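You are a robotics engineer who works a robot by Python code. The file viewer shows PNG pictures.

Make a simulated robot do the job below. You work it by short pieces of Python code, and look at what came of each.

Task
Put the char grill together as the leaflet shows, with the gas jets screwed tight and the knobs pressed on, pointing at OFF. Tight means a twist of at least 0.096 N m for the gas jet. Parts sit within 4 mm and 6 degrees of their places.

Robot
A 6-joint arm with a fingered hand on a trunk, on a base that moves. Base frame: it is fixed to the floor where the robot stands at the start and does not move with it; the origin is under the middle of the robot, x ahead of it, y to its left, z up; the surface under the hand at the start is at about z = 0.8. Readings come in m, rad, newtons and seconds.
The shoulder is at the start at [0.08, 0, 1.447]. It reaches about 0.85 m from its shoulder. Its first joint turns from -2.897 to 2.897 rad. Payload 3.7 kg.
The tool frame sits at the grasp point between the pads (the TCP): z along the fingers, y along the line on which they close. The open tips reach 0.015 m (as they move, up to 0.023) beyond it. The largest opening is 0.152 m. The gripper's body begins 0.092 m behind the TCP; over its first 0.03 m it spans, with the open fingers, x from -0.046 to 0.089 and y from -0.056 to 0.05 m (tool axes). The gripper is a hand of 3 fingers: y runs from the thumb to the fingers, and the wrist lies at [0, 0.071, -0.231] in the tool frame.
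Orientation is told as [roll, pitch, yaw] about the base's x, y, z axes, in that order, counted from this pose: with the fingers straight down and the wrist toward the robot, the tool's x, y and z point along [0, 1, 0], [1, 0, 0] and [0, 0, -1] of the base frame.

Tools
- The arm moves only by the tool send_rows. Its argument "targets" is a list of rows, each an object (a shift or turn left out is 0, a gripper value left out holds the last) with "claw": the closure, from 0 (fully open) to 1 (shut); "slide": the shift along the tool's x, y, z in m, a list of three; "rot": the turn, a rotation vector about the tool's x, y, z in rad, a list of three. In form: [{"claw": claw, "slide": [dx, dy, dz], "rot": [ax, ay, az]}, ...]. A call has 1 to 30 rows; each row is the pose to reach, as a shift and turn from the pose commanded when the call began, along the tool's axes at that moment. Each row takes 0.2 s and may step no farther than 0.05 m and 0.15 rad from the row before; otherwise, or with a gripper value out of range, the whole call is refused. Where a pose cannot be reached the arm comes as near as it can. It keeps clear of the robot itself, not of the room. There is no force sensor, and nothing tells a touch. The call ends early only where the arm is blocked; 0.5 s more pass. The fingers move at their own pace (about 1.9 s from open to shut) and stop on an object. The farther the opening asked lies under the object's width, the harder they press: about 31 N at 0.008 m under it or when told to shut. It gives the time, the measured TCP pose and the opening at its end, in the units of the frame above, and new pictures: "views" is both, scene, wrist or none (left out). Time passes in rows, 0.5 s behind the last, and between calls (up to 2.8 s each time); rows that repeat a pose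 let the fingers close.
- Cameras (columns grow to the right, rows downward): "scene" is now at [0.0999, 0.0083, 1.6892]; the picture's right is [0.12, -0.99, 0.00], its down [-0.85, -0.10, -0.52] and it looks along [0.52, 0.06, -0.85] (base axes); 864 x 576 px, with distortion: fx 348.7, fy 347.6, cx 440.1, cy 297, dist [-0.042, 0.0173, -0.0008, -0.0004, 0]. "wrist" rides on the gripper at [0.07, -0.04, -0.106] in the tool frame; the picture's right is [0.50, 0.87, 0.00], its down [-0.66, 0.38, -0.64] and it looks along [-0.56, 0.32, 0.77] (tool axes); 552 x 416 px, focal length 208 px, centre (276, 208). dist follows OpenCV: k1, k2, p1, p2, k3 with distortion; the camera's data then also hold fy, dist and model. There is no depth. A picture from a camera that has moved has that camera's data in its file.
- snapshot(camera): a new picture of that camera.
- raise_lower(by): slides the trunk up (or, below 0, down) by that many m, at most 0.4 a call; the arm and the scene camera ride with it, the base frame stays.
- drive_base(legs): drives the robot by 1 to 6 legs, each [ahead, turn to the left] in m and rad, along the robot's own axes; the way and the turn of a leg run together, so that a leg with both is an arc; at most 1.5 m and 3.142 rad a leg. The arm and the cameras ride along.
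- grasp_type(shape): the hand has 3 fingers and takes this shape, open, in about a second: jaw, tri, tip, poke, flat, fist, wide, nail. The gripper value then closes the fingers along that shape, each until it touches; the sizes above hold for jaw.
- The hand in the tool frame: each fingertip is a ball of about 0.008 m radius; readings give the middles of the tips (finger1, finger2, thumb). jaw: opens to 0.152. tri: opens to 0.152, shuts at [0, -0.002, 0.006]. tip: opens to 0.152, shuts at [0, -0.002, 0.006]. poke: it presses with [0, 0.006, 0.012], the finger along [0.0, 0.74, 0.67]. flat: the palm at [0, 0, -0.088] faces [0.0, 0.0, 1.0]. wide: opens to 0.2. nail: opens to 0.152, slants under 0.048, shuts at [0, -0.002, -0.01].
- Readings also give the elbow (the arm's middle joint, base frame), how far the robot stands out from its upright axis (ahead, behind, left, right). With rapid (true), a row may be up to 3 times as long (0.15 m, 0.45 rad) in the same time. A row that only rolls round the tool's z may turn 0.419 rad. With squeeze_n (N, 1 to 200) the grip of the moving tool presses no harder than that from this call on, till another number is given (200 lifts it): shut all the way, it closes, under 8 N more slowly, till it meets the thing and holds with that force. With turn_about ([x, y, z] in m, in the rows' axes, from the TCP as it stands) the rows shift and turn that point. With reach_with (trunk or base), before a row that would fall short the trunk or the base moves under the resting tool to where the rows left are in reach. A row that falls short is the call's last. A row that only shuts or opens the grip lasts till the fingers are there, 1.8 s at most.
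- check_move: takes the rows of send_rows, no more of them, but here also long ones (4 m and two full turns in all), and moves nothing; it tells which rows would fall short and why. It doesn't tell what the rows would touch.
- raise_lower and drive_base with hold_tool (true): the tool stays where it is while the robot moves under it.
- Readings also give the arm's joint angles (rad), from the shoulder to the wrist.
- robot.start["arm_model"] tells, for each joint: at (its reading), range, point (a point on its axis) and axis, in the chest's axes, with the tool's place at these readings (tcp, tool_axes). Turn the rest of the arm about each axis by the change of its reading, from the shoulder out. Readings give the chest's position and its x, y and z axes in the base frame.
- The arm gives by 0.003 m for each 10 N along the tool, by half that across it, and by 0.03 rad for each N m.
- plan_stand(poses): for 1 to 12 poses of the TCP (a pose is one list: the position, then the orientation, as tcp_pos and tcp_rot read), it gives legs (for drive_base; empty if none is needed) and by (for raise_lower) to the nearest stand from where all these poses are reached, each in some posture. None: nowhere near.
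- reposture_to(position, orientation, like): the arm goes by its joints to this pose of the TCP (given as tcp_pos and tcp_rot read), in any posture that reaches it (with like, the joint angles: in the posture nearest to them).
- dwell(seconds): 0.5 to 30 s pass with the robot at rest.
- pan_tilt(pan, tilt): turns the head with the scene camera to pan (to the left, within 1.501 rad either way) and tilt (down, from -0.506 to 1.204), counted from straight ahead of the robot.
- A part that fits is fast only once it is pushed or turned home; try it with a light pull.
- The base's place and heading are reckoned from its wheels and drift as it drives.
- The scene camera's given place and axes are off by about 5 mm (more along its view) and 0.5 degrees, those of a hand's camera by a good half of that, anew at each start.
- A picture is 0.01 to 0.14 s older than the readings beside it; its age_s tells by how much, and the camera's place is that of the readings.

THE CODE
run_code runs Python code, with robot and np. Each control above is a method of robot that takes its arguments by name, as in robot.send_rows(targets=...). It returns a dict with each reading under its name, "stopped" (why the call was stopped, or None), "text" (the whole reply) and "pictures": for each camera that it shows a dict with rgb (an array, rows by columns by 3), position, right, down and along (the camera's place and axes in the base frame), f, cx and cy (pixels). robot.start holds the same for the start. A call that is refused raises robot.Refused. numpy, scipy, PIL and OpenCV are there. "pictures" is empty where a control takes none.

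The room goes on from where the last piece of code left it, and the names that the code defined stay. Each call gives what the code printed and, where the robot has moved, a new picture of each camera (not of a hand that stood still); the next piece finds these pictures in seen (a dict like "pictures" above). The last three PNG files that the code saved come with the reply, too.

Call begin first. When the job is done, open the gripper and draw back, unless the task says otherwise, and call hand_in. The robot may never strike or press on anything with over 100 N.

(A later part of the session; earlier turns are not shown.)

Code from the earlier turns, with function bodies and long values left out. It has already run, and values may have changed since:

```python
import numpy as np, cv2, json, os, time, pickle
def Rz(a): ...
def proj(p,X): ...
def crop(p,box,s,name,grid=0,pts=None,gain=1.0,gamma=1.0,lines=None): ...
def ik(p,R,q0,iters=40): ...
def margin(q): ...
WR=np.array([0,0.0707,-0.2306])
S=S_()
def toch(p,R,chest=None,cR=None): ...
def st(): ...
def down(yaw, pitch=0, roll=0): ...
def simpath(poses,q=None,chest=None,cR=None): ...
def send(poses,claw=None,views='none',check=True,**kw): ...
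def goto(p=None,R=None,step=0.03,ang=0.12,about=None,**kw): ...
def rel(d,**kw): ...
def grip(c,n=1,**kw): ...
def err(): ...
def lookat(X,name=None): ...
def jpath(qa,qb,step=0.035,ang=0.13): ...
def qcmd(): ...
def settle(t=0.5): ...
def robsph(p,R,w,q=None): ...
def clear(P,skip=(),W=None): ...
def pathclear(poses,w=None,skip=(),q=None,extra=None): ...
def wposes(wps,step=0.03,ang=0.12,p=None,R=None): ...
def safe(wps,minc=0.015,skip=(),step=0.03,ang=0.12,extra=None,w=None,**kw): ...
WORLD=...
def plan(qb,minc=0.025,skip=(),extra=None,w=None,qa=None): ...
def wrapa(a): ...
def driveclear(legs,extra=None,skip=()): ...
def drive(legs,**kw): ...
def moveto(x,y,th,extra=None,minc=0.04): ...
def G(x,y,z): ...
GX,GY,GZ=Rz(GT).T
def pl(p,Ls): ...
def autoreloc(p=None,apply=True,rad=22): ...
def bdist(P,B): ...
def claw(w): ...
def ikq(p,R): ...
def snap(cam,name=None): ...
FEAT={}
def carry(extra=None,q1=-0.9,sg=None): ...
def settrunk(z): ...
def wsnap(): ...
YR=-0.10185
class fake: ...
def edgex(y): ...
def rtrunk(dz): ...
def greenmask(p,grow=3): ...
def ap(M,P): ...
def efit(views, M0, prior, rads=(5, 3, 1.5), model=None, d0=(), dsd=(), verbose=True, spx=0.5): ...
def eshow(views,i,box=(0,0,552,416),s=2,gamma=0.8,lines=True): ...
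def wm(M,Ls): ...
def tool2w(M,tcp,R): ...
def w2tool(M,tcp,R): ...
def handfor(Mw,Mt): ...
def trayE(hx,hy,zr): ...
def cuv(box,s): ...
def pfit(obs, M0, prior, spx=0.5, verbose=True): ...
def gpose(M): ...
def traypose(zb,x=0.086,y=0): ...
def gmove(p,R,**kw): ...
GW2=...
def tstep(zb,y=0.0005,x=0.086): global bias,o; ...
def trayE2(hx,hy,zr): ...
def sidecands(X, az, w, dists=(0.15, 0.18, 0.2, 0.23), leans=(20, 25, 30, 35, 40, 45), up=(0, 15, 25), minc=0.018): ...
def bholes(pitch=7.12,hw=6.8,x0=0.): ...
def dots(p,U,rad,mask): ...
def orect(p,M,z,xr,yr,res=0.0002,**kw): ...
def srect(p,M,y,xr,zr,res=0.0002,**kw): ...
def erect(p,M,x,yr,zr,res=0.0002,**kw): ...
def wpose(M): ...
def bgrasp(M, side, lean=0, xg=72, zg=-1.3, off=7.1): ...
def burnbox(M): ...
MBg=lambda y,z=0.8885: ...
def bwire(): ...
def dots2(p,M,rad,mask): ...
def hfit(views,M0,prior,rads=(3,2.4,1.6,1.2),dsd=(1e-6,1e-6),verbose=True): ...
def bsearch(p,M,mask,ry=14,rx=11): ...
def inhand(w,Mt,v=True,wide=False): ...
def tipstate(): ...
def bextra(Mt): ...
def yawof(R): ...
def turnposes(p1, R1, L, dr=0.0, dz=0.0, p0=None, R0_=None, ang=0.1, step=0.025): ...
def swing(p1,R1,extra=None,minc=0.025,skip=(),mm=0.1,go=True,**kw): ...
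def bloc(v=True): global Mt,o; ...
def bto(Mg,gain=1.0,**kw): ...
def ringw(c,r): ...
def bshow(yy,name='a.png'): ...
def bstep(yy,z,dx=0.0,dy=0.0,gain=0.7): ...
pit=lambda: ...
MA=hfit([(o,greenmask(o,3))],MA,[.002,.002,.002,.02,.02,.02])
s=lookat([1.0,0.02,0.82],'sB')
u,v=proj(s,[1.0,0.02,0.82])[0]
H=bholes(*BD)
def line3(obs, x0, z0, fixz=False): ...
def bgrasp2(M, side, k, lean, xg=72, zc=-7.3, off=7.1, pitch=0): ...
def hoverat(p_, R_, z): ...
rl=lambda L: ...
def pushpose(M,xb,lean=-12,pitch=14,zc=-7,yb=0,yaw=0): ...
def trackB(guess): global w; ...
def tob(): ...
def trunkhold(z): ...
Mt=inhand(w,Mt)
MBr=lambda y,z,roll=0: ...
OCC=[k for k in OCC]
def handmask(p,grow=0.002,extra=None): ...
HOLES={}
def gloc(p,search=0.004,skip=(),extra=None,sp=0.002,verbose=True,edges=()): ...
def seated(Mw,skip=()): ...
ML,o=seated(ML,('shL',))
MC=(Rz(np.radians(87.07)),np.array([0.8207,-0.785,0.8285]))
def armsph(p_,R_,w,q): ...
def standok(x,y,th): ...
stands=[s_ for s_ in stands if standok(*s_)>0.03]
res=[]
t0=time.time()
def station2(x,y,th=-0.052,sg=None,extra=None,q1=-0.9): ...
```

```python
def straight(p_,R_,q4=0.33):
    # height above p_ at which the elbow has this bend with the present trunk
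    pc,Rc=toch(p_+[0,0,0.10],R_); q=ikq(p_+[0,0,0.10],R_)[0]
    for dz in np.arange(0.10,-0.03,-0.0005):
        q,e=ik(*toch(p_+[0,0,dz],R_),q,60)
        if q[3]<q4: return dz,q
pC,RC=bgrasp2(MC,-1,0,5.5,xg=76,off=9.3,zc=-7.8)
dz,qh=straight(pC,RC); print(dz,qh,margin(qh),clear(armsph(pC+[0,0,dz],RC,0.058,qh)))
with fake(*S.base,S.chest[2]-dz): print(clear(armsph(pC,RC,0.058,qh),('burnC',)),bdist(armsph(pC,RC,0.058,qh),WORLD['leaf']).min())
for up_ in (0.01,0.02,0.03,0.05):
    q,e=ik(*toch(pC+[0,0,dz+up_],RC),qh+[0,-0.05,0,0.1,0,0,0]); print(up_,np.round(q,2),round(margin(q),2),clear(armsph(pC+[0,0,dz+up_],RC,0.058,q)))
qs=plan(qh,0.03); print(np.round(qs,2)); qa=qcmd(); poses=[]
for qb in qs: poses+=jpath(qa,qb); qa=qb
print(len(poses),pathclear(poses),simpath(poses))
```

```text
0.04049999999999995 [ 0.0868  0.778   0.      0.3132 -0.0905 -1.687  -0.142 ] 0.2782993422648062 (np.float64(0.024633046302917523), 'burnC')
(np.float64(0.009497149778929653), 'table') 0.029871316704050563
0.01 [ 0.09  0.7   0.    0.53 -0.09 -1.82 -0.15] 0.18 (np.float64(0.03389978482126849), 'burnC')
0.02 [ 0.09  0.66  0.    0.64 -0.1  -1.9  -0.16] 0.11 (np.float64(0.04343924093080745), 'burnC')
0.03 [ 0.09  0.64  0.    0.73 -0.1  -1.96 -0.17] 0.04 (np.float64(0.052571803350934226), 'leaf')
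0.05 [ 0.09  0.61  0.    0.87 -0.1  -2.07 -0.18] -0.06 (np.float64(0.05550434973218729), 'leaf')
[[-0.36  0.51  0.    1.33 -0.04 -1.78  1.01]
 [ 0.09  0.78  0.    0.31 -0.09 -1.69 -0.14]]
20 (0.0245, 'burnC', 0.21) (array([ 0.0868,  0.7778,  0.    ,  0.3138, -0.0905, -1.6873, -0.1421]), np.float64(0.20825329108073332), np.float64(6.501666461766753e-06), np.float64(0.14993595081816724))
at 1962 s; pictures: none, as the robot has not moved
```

```python
qa=qcmd(); poses=[]
for qb in qs: poses+=jpath(qa,qb,step=0.02,ang=0.1); qa=qb
poses[-1]=(pC+[0,0,dz],RC); send(poses+[poses[-1]]*2); settle(); st(); print(err())
w=wsnap(); m=greenmask(w,2); M=hfit([(w,m)],bsearch(w,MC,m,8,11),[.003,.003,.001,.003,.003,.03]); print(wpose(M))
crop(w,(0,0,552,330),2.5,'a.png',gamma=0.6,lines=pl(w,wm(M,bwire())),pts=proj(w,ap(M,H)));
```

```text
t 1969.7 p [ 0.8316 -0.7115  0.8704] rpy [-0.001  -0.097  -0.0543] w 0.0574 q [ 0.093  0.728  0.     0.431 -0.094 -1.751 -0.15 ] chest [ 0.3322 -0.6014  1.4751] base [ 0.3322 -0.6014 -0.1235]
(array([-1.6081, -1.9864,  2.3363]), array([-0.06  , -0.0546, -0.1886]))
hfit [44] rms 0.08 d [ 0.7  0.  -0.3] [ 0.05 -0.02  0.35] dims [7.15 6.7 ] sd [0.07 0.04 0.12] [0.1  0.16 0.05]
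(array([ 820.3, -784.5,  828.2]), array([-0.02, -0.05, 86.92]))
at 1970 s; pictures: scene, wrist, a.png
```

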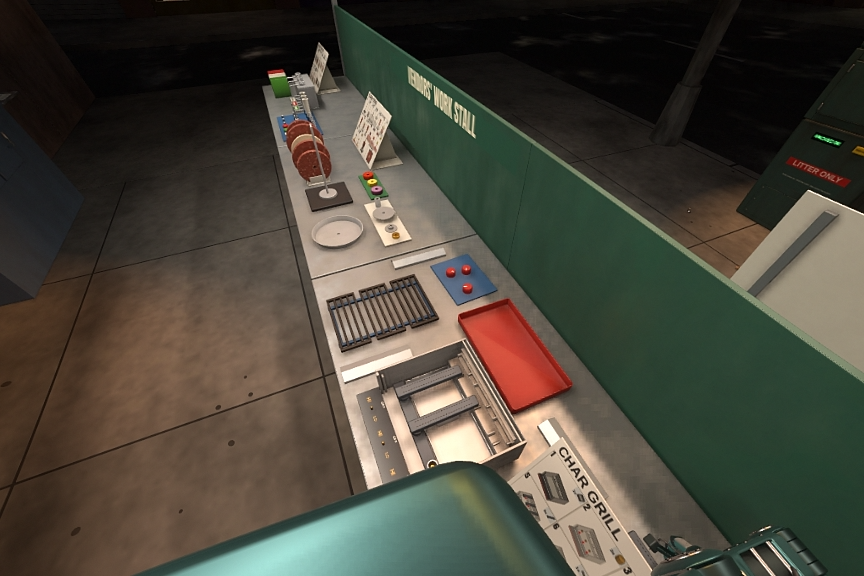

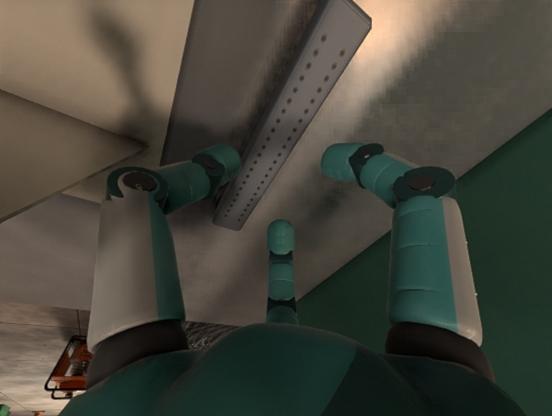

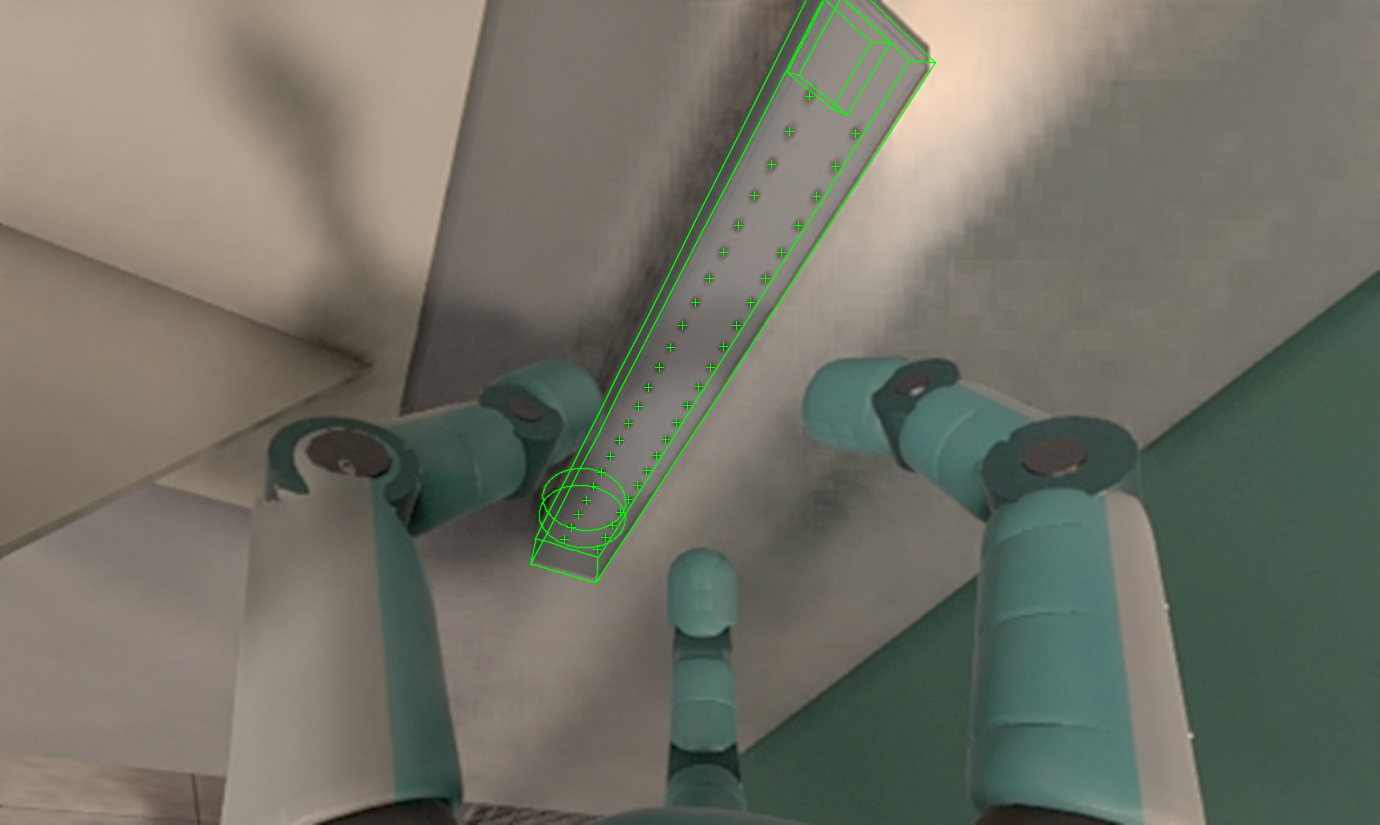

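```python
MC=(Rz(np.radians(86.95)),M[1]); pC,RC=bgrasp2(MC,-1,0,5.5,xg=76,off=9.5,zc=-7.8)
e=pC-w['tcp']; goto(S.pc+[e[0],e[1],-0.003],step=0.003); settle(); w=wsnap(); print(S.q,np.round((pC-w['tcp'])*1000,1))
dz=pC[2]-w['tcp'][2]; print('leaflet clearance after descent',bdist(robsph(S.p,S.R,S.w,S.q)+[0,0,dz,0],WORLD['leaf']).min())
assert bdist(robsph(S.p,S.R,S.w,S.q)+[0,0,dz,0],WORLD['leaf']).min()>0.012
rtrunk(dz); w=wsnap(); Mt=inhand(w,w2tool(MC,w['tcp'],w['R'])); print(wpose(tool2w(Mt,w['tcp'],w['R']))); tob(); print(*tipstate())
```

```text
Traceback (most recent call last):
  File "code189", line 2, in <module>
    e=pC-w['tcp']; goto(S.pc+[e[0],e[1],-0.003],step=0.003); settle(); w=wsnap(); print(S.q,np.round((pC-w['tcp'])*1000,1))
                   ~~~~^^^^^^^^^^^^^^^^^^^^^^^^^^^^^^^^^^^^
RuntimeError: path bad: margin 0.189 err 0.0034 jump 0.13 q [ 0.0834  0.8132  0.      0.2242 -0.0878 -1.6336 -0.1341]
at 1970 s; pictures: none, as the robot has not moved
```

```python
e=pC-w['tcp']; print(e)
goto(S.pc+[e[0],e[1],-0.0015],step=0.003,check=False); settle(); w=wsnap(); print(S.q,np.round((pC-w['tcp'])*1000,1))
dz=pC[2]-w['tcp'][2]; cl=bdist(robsph(S.p,S.R,S.w,S.q)+[0,0,dz,0],WORLD['leaf']).min(); print('leaflet clearance after descent',cl)
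assert cl>0.012
rtrunk(dz); w=wsnap(); Mt=inhand(w,w2tool(MC,w['tcp'],w['R'])); print(wpose(tool2w(Mt,w['tcp'],w['R']))); tob(); print(*tipstate())
```

```text
[ 0.0013  0.0018 -0.0429]
[ 0.086  0.759  0.     0.353 -0.091 -1.705 -0.14 ] [  0.2  -1.  -41. ]
leaflet clearance after descent 0.025702388366954584
(array([ 820.5, -785.5,  827.8]), array([-0.13, -0.08, 86.93]))
  tips on burner [[108.9, -28.0, -5.4], [44.9, -28.8, -4.5], [76.8, 27.0, -10.7]]
w 57.4 r [37.1 37.1 36.9] [6.5 5.8 6.6]
at 1972 s; pictures: scene, wrist
```

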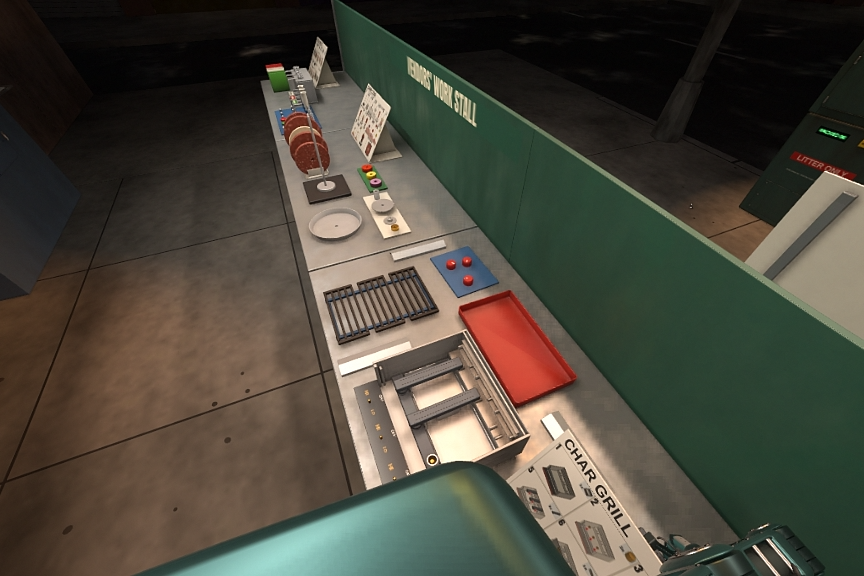

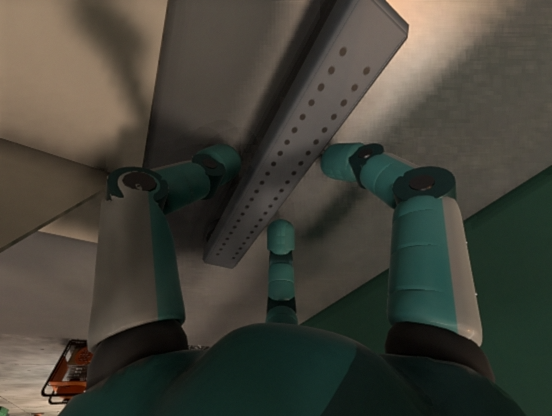

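```python
rtrunk(-0.0015)
for sq in (5,10):
    grip(1.0,squeeze_n=sq); grip(1.0,n=4); w=wsnap(); Mt=inhand(w,Mt); print(sq,*tipstate(),hfit.n,round(hfit.rms,2),wpose(tool2w(Mt,w['tcp'],w['R']))); tob()
rtrunk(0.015); w=wsnap(); Mt=inhand(w,Mt); print(*tipstate(),wpose(tool2w(Mt,w['tcp'],w['R']))); tob()
```

```text
5 w 32.1 r [20.9 16.4 33.9] [5.8 9.  7.4] 44 0.06 (array([ 817.1, -783.9,  828.3]), array([-0.16, -0.01, 86.44]))
  tips on burner [[93.7, -24.0, -6.4], [61.7, -21.3, -9.8], [75.5, 20.6, -12.2]]
10 w 32.5 r [14.9 12.4 35.3] [3.3 6.6 6.7] 44 0.09 (array([ 815.1, -783.1,  829.1]), array([-3.35,  0.08, 86.51]))
  tips on burner [[89.0, -21.0, -6.7], [64.5, -19.9, -10.1], [75.3, 20.9, -11.7]]
w 31.8 r [15.  12.4 35.3] [3.2 6.6 6.7] (array([ 815. , -782.4,  843.9]), array([-3.68,  1.09, 86.71]))
  tips on burner [[88.3, -22.0, -5.8], [64.3, -19.8, -9.7], [75.3, 20.9, -11.0]]
at 1980 s; pictures: scene, wrist
```

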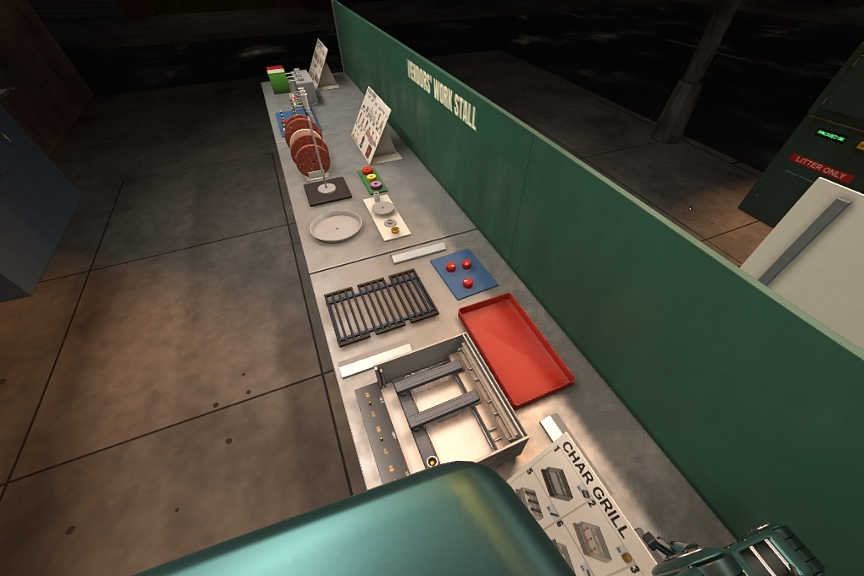

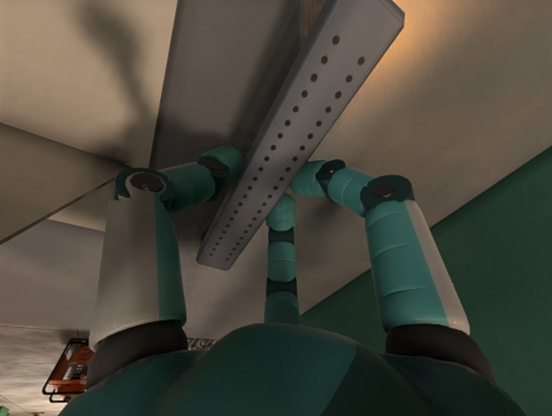

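```python
rtrunk(1.478-S.chest[2]-0.001); w=wsnap(); Mt=inhand(w,Mt); tob(); st(); WORLD.pop('burnC'); BX=bextra(Mt)
p1,R1=handfor(MBr(YR,0.8865,-3),Mt)
for h in (0,0.05,0.1,0.13):
    q,m=ikq(p1+[0,0,h],R1); print(np.round(q,2),round(m,2),clear(robsph(p1+[0,0,h],R1,0.03,q)))
# candidate way: lift while turning clockwise and leaning, then run along behind the leaflet
def tryway(wps):
    p_,R_=S.pc,S.Rc;q=S.q.copy()
    for wp in wps:
        ps=wposes([wp],0.02,0.08,p=p_,R=R_); c=pathclear(ps,q=q,extra=BX); q,m,e,j=simpath(ps,q); print(np.round(wp[0],3),c,np.round(q,2),round(e,4),round(j,2)); p_,R_=ps[-1]
wps=[([0.85,-0.70,0.92],down(-10,-14)),([0.88,-0.64,1.0],down(-50,-20)),([0.88,-0.52,1.03],down(-80,-12)),([0.83,-0.36,1.04],down(-93,-4)),([0.70,-0.26,1.04],down(-93)),(p1+[0,0.02,0.13],R1)]
tryway(wps)
```

```text
tips on burner [[89.2, -21.8, -5.6], [64.4, -19.8, -10.0], [75.3, 20.9, -11.0]]
t 1981.3 p [ 0.8336 -0.7079  0.8714] rpy [-0.001  -0.099  -0.0543] w 0.033 q [ 0.086  0.747  0.     0.379 -0.091 -1.717 -0.14 ] chest [ 0.3335 -0.6013  1.4793] base [ 0.3335 -0.6013 -0.1235]
[-1.13 -0.03  0.    1.67  0.31 -1.1   2.55] 0.33 (np.float64(0.003086236707059804), 'gR')
[-1.13 -0.03  0.    1.85  0.29 -1.28  2.61] 0.33 (np.float64(0.014150183229850403), 'gR')
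[-1.13  0.    0.    2.01  0.28 -1.46  2.67] 0.33 (np.float64(0.0422823734048516), 'gR')
[-1.13  0.04  0.    2.1   0.28 -1.57  2.7 ] 0.3 (np.float64(0.06970235184019655), 'gR')
[ 0.85 -0.7   0.92] (0.046, 'leaf', -0.01) [ 0.1   0.52  0.    1.04  0.02 -2.01 -0.06] 0.0 0.31
[ 0.88 -0.64  1.  ] (0.0498, 'leaf', -0.09) [ 0.07  0.45  0.    1.43  0.55 -2.06  0.8 ] 0.0 0.1
[ 0.88 -0.52  1.03] (0.0675, 'leaf', -0.03) [-0.17  0.44  0.    1.54  0.7  -1.81  1.6 ] 0.0 0.12
[ 0.83 -0.36  1.04] (0.0425, 'leaf', 0.22) [-0.55  0.47  0.    1.54  0.58 -1.58  2.16] 0.0 0.07
[ 0.7  -0.26  1.04] (0.0487, 'leaf', 0.42) [-0.9   0.36  0.    1.72  0.45 -1.53  2.51] 0.0 0.04
[ 0.572 -0.296  1.014] (0.0602, 'gB', 0.28) [-1.17  0.08  0.    2.04  0.26 -1.55  2.73] 0.0 0.06
at 1981 s; pictures: scene, wrist
```

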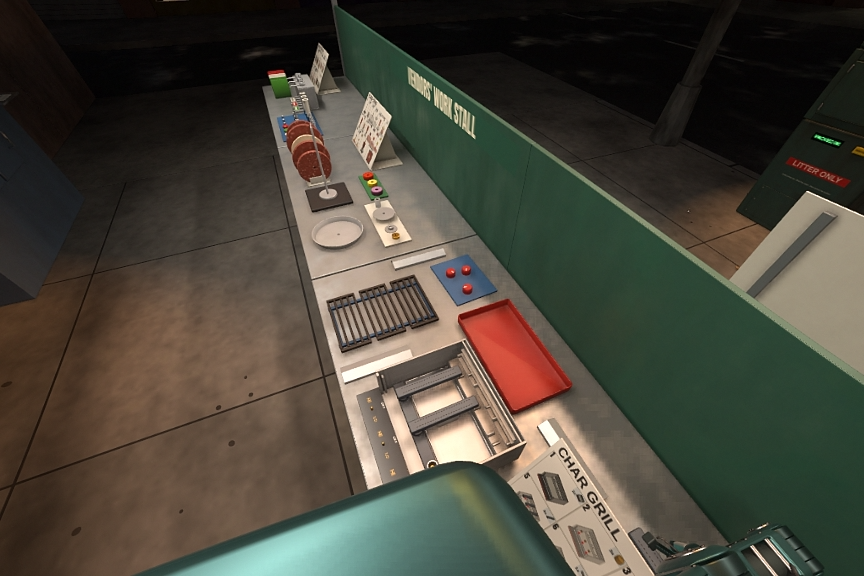

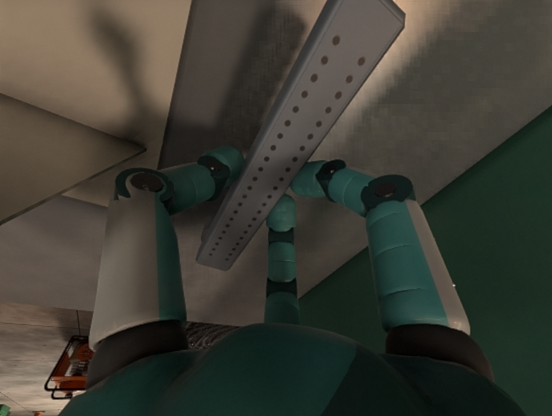

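```python
wps=[([0.87,-0.70,0.905],down(-12,-19)),([0.91,-0.65,0.965],down(-50,-23)),([0.905,-0.53,1.02],down(-80,-15)),([0.83,-0.36,1.04],down(-93,-4)),([0.70,-0.26,1.04],down(-93)),(p1+[0,0.02,0.13],R1)]
tryway(wps)
c=pathclear(wposes(wps,0.02,0.08),extra=BX); print(c)
if c[0]>0.03 and c[2]>0.04:
    send(wposes(wps,0.015,0.07)); settle(); w=wsnap(); Mt=inhand(w,Mt); tob(); BX=bextra(Mt); Mw=bloc(); print(o['med'])
    crop(o,(0,0,552,416),2.5,'a.png',gamma=0.8,lines=pl(o,GW2+[ringw(G(0,yy,0.867),0.0138) for yy in (YR,)]+wm(MA,bwire())));
```

```text
[ 0.87  -0.7    0.905] (0.0418, 'leaf', 0.14) [ 0.1   0.52  0.    0.97  0.05 -1.87 -0.04] 0.0 0.21
[ 0.91  -0.65   0.965] (0.0444, 'leaf', 0.1) [ 0.08  0.5   0.    1.2   0.51 -1.86  0.67] 0.0 0.08
[ 0.905 -0.53   1.02 ] (0.0466, 'wall', 0.15) [-0.15  0.47  0.    1.44  0.69 -1.73  1.51] 0.0 0.13
[ 0.83 -0.36  1.04] (0.0499, 'leaf', 0.29) [-0.55  0.47  0.    1.54  0.58 -1.58  2.16] 0.0 0.07
[ 0.7  -0.26  1.04] (0.0487, 'leaf', 0.42) [-0.9   0.36  0.    1.72  0.45 -1.53  2.51] 0.0 0.04
[ 0.572 -0.296  1.014] (0.0602, 'gB', 0.28) [-1.17  0.08  0.    2.04  0.26 -1.55  2.73] 0.0 0.06
(0.0418, 'leaf', 0.1)
  tips on burner [[88.2, -21.2, -5.6], [64.7, -20.1, -10.0], [75.1, 20.8, -10.4]]
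['kL', 'HIL', 'gbM#37', 'gbL#19'] [ 0.8 -0.1  0.7] socket [ -1.7 -80.7 993.4] foot [161.2 -84.  987.8] roll -3.0 hand pitch 3.00 z -3.4
0.16662567239299608
at 1995 s; pictures: scene, wrist, a.png
```

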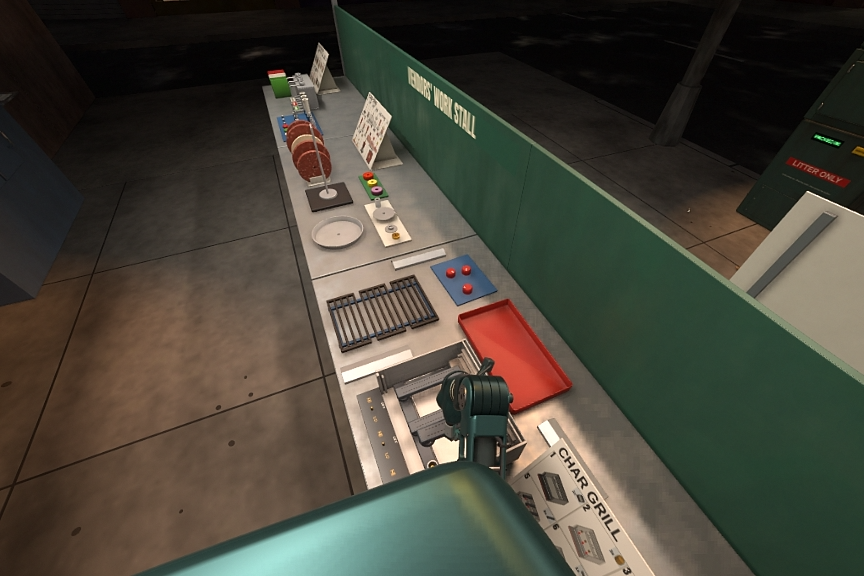

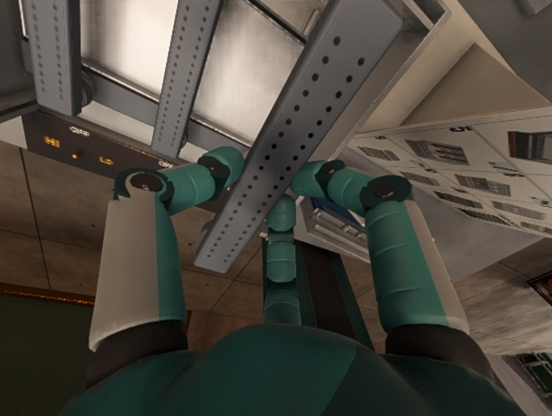

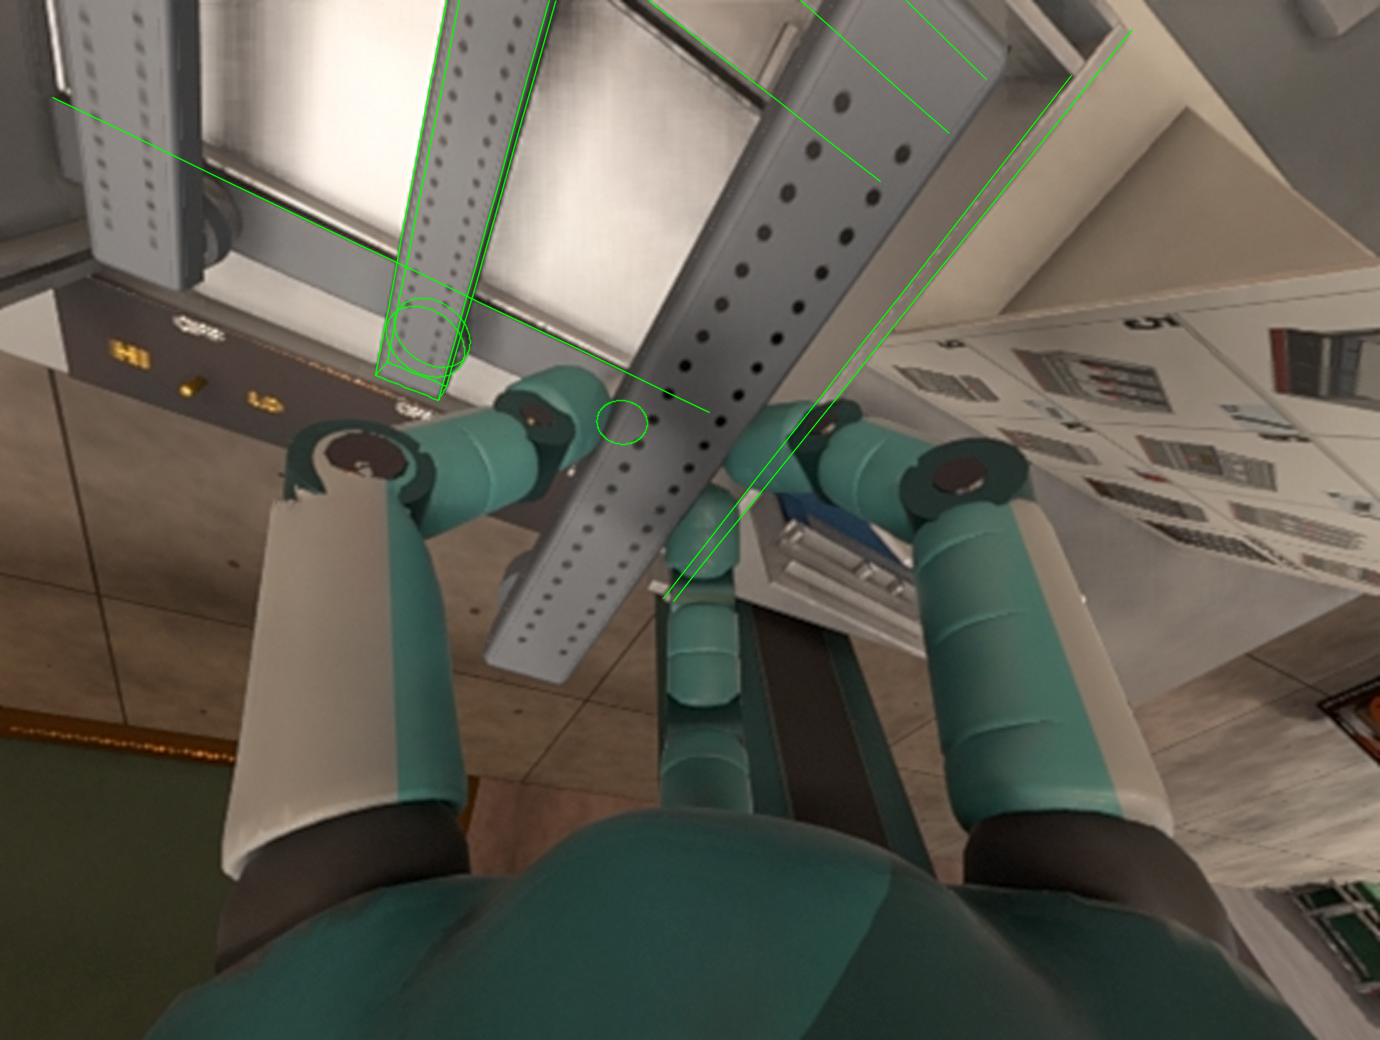

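```python
bto(MBr(YR+0.008,0.96,-3.5),step=0.012); bloc(); bto(MBr(YR+0.002,0.925,-3.5),step=0.008); bloc(); bto(MBr(YR,0.904,-3.5),gain=0.7,step=0.006); Mw=bloc(); print(o['med'],o['sd'])
p0_=pit()
for z in (0.872,0.870,0.8685,0.867,0.8655,0.864,0.862,0.860):
    Mw=bstep(YR,z,dx=-0.0006,dy=0.0)
    if abs(pit()-p0_)>0.9: print('pitch changed'); break
tob()
```

```text
['kL', 'OFFL', 'gbM#32'] [ 0.3 -0.1  0.2] socket [  0.6 -93.2 929.6] foot [163.6 -92.8 929.6] roll -3.7 hand pitch 2.99 z -3.4
['gbM#31'] [ 1.  -0.   0.2] socket [  -0.6 -101.8  897.7] foot [ 162.4 -101.6  897.6] roll -3.5 hand pitch 3.07 z -3.2
['kM', 'kR', 'gbM#31'] [ 0.9 -0.4 -0.1] socket [  -0.4 -101.   875.7] foot [ 162.6 -100.9  876.7] roll -4.0 hand pitch 2.66 z -3.3
0.12513246664915945 [0.0002 0.0002 0.0003]
['kM', 'gbM#31'] [1.2 0.1 0.5] socket [  -0.9 -100.9  872.8] foot [ 162.1 -100.8  871.7] roll -3.5 hand pitch 3.35 z -3.2
['kM', 'kR', 'gbM#30'] [1.  0.3 0.2] socket [  -1.1 -101.8  871. ] foot [ 161.9 -101.9  869.7] roll -3.9 hand pitch 3.47 z -3.3
['kM', 'kR', 'gbM#30'] [1.3 0.3 0.6] socket [  -0.3 -102.7  868.5] foot [ 162.7 -102.9  867.1] roll -3.8 hand pitch 3.51 z -3.3
['kM', 'gbM#31'] [0.6 0.1 0.7] socket [   0.1 -101.4  867.3] foot [ 163.1 -101.6  865. ] roll -3.7 hand pitch 3.83 z -3.3
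pitch changed
  tips on burner [[89.4, -21.0, -5.3], [65.4, -20.7, -9.6], [74.9, 20.7, -10.2]]
at 2002 s; pictures: scene, wrist
```

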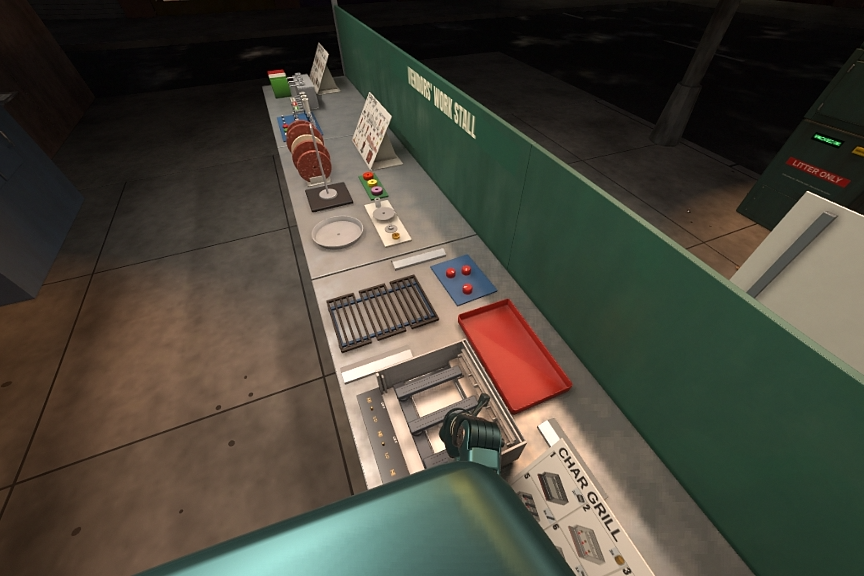

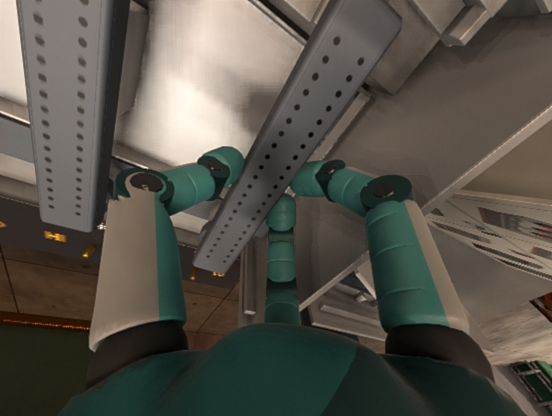

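```python
for z in (0.8658,0.8643,0.8625,0.8605,0.859):
    p0_=pit(); Mw=bstep(YR,z,dx=-0.0008,dy=-0.0002)
    if abs(pit()-p0_)>0.7: print('pitch changed'); break
tob()
```

```text
['kM', 'kR', 'gbM#29'] [1.1 0.4 0.3] socket [  -1.1 -101.9  866.2] foot [ 161.9 -102.1  864. ] roll -3.9 hand pitch 3.80 z -3.4
['kM', 'gbM#29'] [1.7 0.6 0.8] socket [  -0.9 -101.9  862.7] foot [ 162.1 -101.9  861.8] roll -4.0 hand pitch 3.23 z -3.3
['kM', 'gbM#29'] [1.5 0.6 0.9] socket [  -1.  -101.6  863.2] foot [ 161.9 -101.8  860.1] roll -3.7 hand pitch 4.09 z -3.3
pitch changed
  tips on burner [[88.7, -20.7, -5.7], [65.5, -20.7, -9.6], [74.9, 20.8, -10.2]]
at 2004 s; pictures: scene, wrist
```

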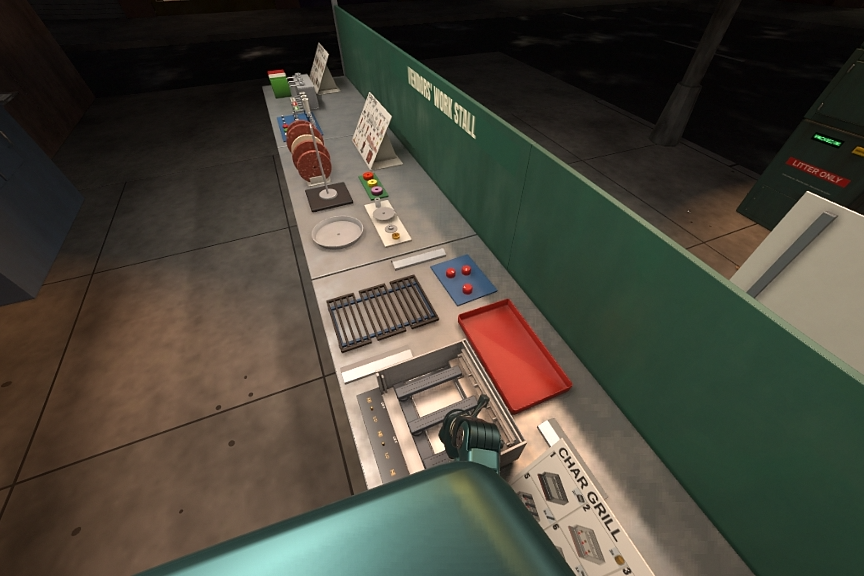

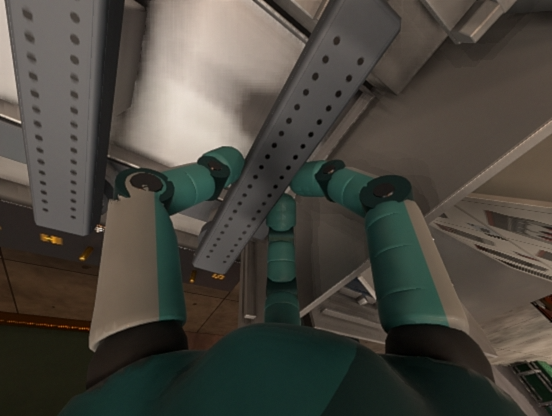

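```python
for k in range(5):
    rel([0,0,-0.0013]); Mw=bloc()
    if ap(Mw,(0,0,-28))[0][2]<0.8592 and ap(Mw,(163,0,-28))[0][2]<0.8592: break
print('lag',(o['tcp']-S.pc)*1000)
if ap(Mw,(0,0,-28))[0][2]<0.860:
    grip(1.0,squeeze_n=2); grip(1.0,n=2); Mw=bloc(); print(*tipstate())
    send([(S.pc+GY*0.002,S.Rc),(S.pc+GY*0.0045,S.Rc),(S.pc+GY*0.0045,S.Rc),(S.pc+GY*0.0045,S.Rc)],claw=claw(0.051)); Mw=bloc(); print(*tipstate()); tob()
```

```text
['kM', 'gbM#30'] [ 1.2 -0.5  0.4] socket [   0.4 -102.   861.7] foot [ 163.3 -102.3  859.9] roll -3.8 hand pitch 3.64 z -3.3
['kM', 'gbM#29'] [ 1.4  0.2 -0.2] socket [   0.2 -102.7  860.2] foot [ 163.2 -103.1  859.4] roll -3.8 hand pitch 3.33 z -3.3
['kM', 'gbM#30'] [1.2 0.5 0.2] socket [  -0.9 -103.   859.5] foot [ 162.1 -103.3  859.1] roll -3.9 hand pitch 3.19 z -3.3
['kM', 'gbM#29'] [0.7 0.5 0.1] socket [  -0.7 -102.6  859.2] foot [ 162.3 -102.8  859.1] roll -3.5 hand pitch 3.04 z -3.5
lag [-0.4222 -0.9257  3.318 ]
['kM', 'gbM#29'] [1.4 0.9 0.9] socket [  -1.9 -101.   858.4] foot [ 161.1 -102.7  858.6] roll -1.3 hand pitch 3.02 z -3.2
w 33.7 r [19.7 13.9 35.3] [4.9 7.3 6.7]
hfit [44] rms 0.06 d [ 0.9 -0.7 -0.8] [1.16 0.03 0.44] dims [7.15 6.7 ] sd [0.03 0.06 0.09] [0.34 0.08 0.04]
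['kM', 'kR', 'gbM#31'] [0.7 0.9 1. ] socket [  -1.7 -100.7  858.2] foot [ 161.3 -100.8  858.3] roll -0.1 hand pitch 2.95 z -3.8
w 58.2 r [31.9 37.6 38.7] [5.8 5.8 5.6]
  tips on burner [[104.8, -25.1, -6.0], [44.9, -30.0, -8.7], [75.7, 28.5, -11.5]]
at 2010 s; pictures: scene, wrist
```

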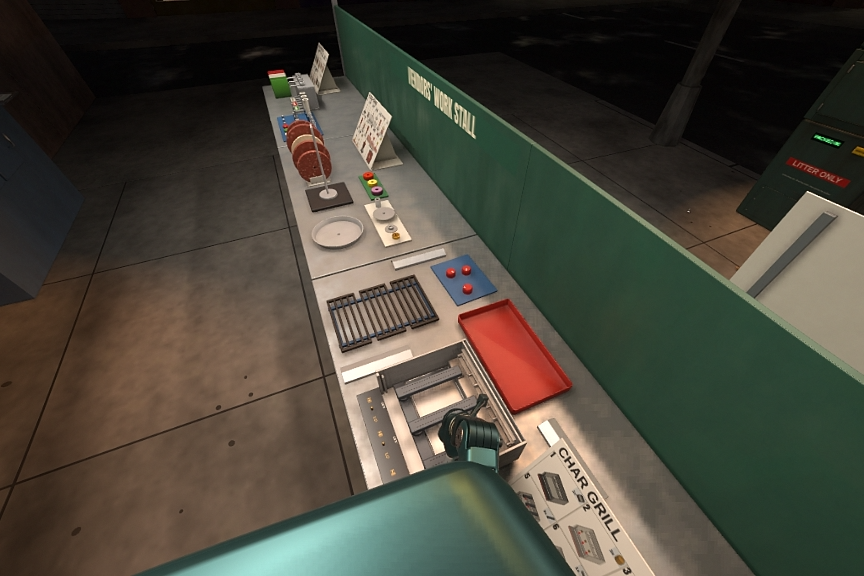

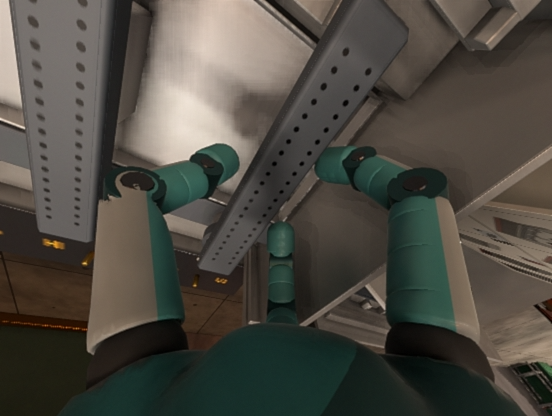

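```python
goto(S.pc+GY*0.002+[0,0,0.008],step=0.004); print(*tipstate()); goto(S.pc+GY*0.002+[0,0,0.02],step=0.006); goto(S.pc+GY*0.03+[0,0,0.06],step=0.015); settle()
MR,o=seated(Mw,('shR',)); FEAT.pop('shR'); WORLD['gbR']=burnbox(MR); OCC.append('gbR')
safe([(G(0.06,0.0,1.03),down(-93))],minc=0.02); settle(); o=gloc(snap('wrist'),skip=('gbM','gbL'),sp=0.001)
for M in (ML,MA,MR):
    try: print(gpose(hfit([(o,greenmask(o,3))],M,[.002,.002,.0005,.003,.003,.02],verbose=False)),hfit.n)
    except Exception as e: print(e)
HOLES['gbR']=MR
crop(o,(0,0,552,330),2.5,'a.png',gamma=0.8);
```

```text
w 50.7 r [31.9 34.8 34.9] [5.8 5.4 6.5]
gloc ['kL', 'HIL', 'kR', 'gbM#35', 'gbL#21'] med 0.14 shift [ 0.7 -0.7  0.5 -0.5  0.4 -1.4] sd [0.17 0.15 0.29]
hfit [44] rms 0.05 d [ 0.  -0.   0.5] [-0.07 -0.08 -0.1 ] dims [7.15 6.7 ] sd [0.05 0.11 0.2 ] [0.67 0.21 0.09]
(array([  -1.7, -100.6,  886.7]), array([-0.21, -0.12, -0.12]))
gloc ['HIL'] med 0.11 shift [ 0.5  0.6 -0.1  0.4 -0.5 -1.5] sd [0.72 0.62 0.57]
(array([ -1.6, 100.8, 886.5]), array([ 0.24, -0.02, -0.2 ])) 33
(array([ -2.1,  -0.3, 886.5]), array([ 0.12, -0.01,  0.17])) 44
(array([  -1.8, -100.1,  887.2]), array([-0.21, -0.21, -0.06])) 24
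at 2016 s; pictures: scene, wrist, a.png
```

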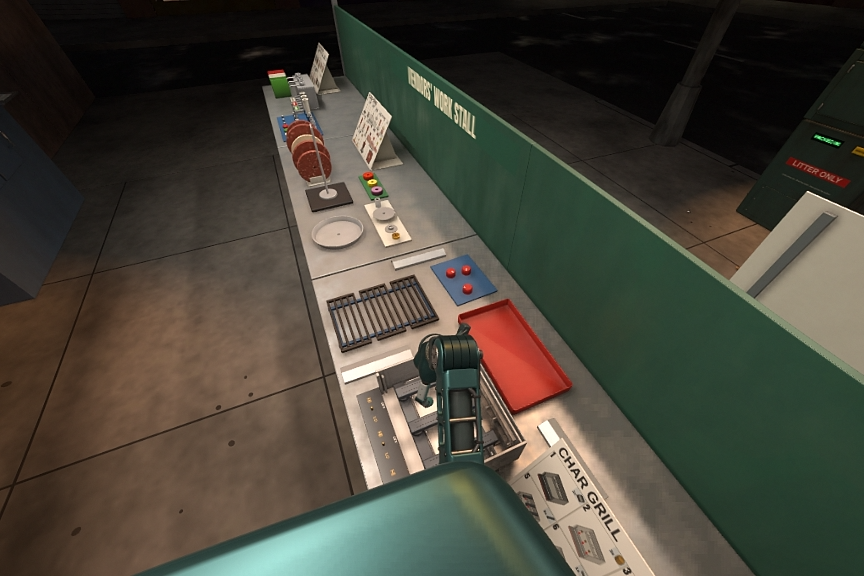

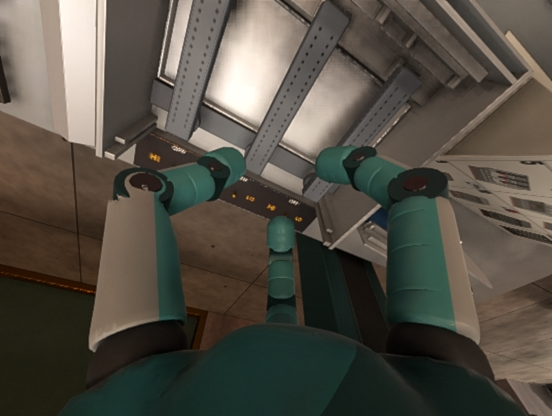

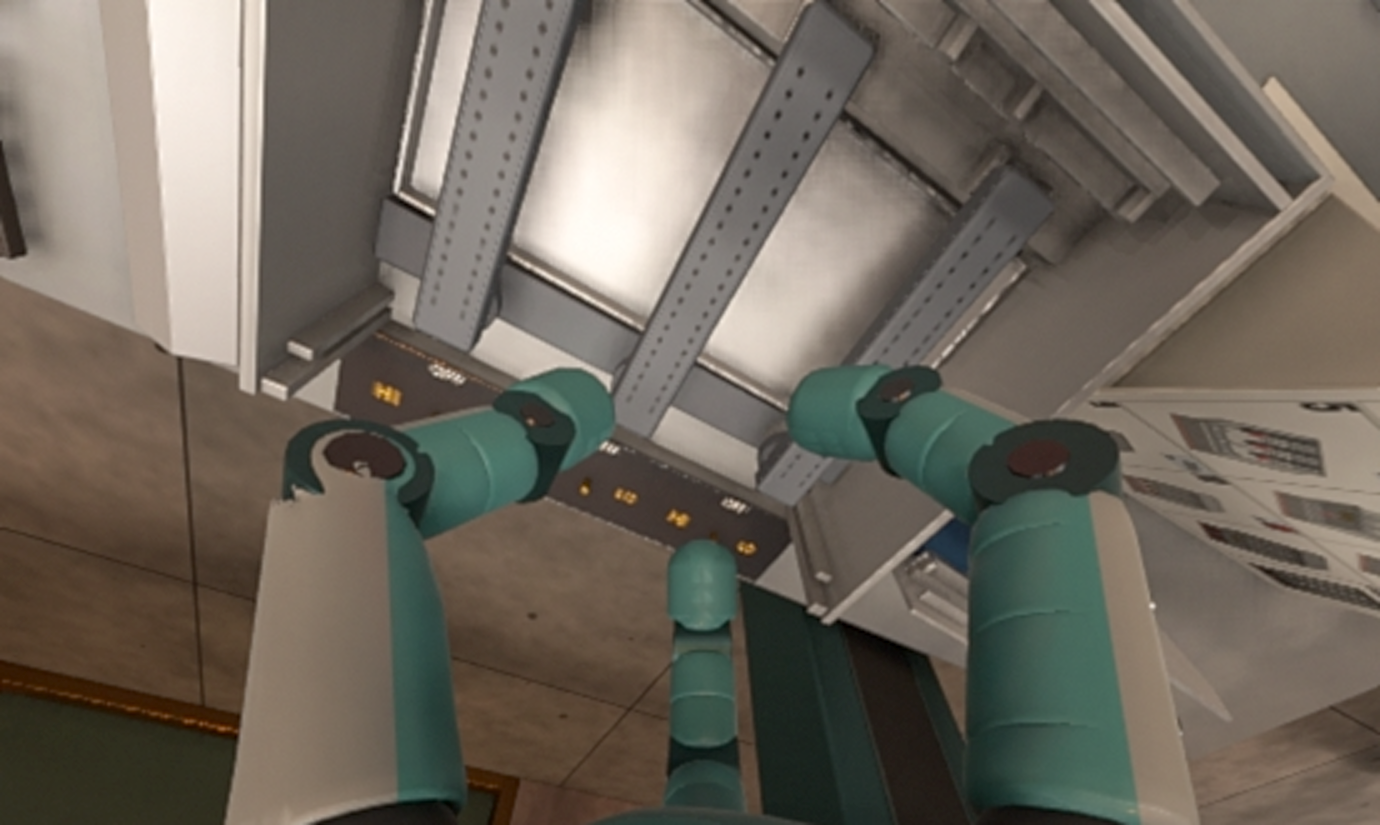

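```python
grip(claw(0.05),squeeze_n=200)
settrunk(1.478); safe([(G(0.06,0,1.10),down(-110,-15))],minc=0.02); carry(sg=-1); moveto(0.03,-0.62,0.0); autoreloc(lookat([0.7,-0.2,0.85])); st()
s=lookat([0.45,-0.56,0.87],'sF'); u,v=proj(s,[0.46,-0.56,0.87])[0]; crop(s,(u-110,v-60,u+110,v+60),6,'a.png');
for yaw in (171,150,120,90,60,-60,-90,-120,-150): print(yaw,[round(ikq(np.array(X),down(yaw))[1],2) for X in ([0.443,-0.557,0.91],[0.443,-0.557,1.0],[0.443,-0.557,1.06],G(-0.043,0,0.92),G(-0.043,0,1.04))])
```

```text
Traceback (most recent call last):
  File "code198", line 2, in <module>
    settrunk(1.478); safe([(G(0.06,0,1.10),down(-110,-15))],minc=0.02); carry(sg=-1); moveto(0.03,-0.62,0.0); autoreloc(lookat([0.7,-0.2,0.85])); st()
                     ~~~~^^^^^^^^^^^^^^^^^^^^^^^^^^^^^^^^^^^^^^^^^^^^^
RuntimeError: not safe (0.1446, 'gbM', -0.09)
at 2016 s; pictures: scene, wrist
```

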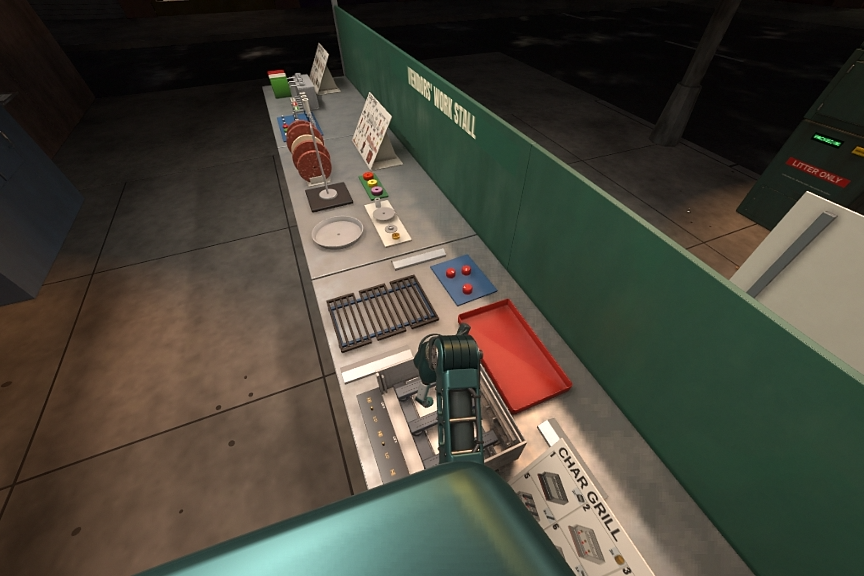

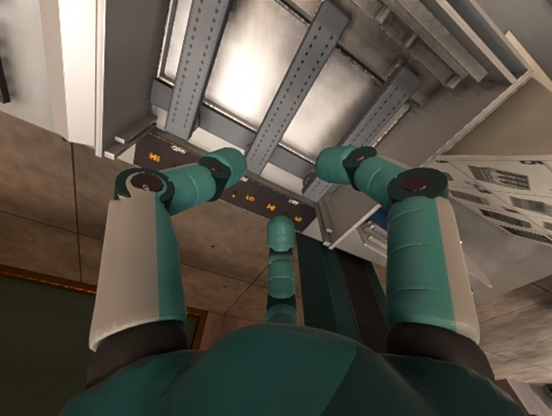

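```python
carry(sg=-1); moveto(0.03,-0.62,0.0); autoreloc(lookat([0.7,-0.2,0.85])); st()
s=lookat([0.45,-0.56,0.87],'sF'); u,v=proj(s,[0.46,-0.56,0.87])[0]; crop(s,(u-110,v-60,u+110,v+60),6,'a.png');
for yaw in (171,150,120,90,60,-60,-90,-120,-150): print(yaw,[round(float(ikq(np.array(X),down(yaw))[1]),2) for X in ([0.443,-0.557,0.91],[0.443,-0.557,1.0],[0.443,-0.557,1.06],G(-0.043,0,0.92),G(-0.043,0,1.04))])
```

```text
[[-0.08, 0.0], [0.0, 0.253], [-0.226, 0.0], [0.0, -0.129]] (np.float64(0.04526138542646736), 'table')
reloc: 1212 of 1474, median 0.38 px, base shift [ 0.4 -0.2] turn 0.0021
t 2031.0 p [ 0.3372 -0.2164  1.2698] rpy [-0.908   0.227  -2.9473] w 0.0493 q [-0.899  0.302  0.     2.457  0.002 -1.513 -2.199] chest [ 0.0245 -0.6177  1.4791] base [ 0.0245 -0.6177 -0.0157]
171 [0.3, 0.23, 0.17, -1.0, 0.54]
150 [0.34, 0.39, 0.24, -1.0, 0.4]
120 [0.43, 0.17, 0.01, -1.0, -1.0]
90 [0.13, -0.12, -0.26, -1.0, -1.0]
60 [-0.11, -0.38, -0.53, -1.0, -1.0]
-60 [0.04, -0.21, -0.35, -1.0, 0.46]
-90 [0.33, 0.08, -0.08, 0.53, 0.64]
-120 [0.37, 0.37, 0.18, 0.15, 0.06]
-150 [0.3, 0.24, 0.17, 0.44, 0.26]
at 2032 s; pictures: scene, wrist, a.png
```

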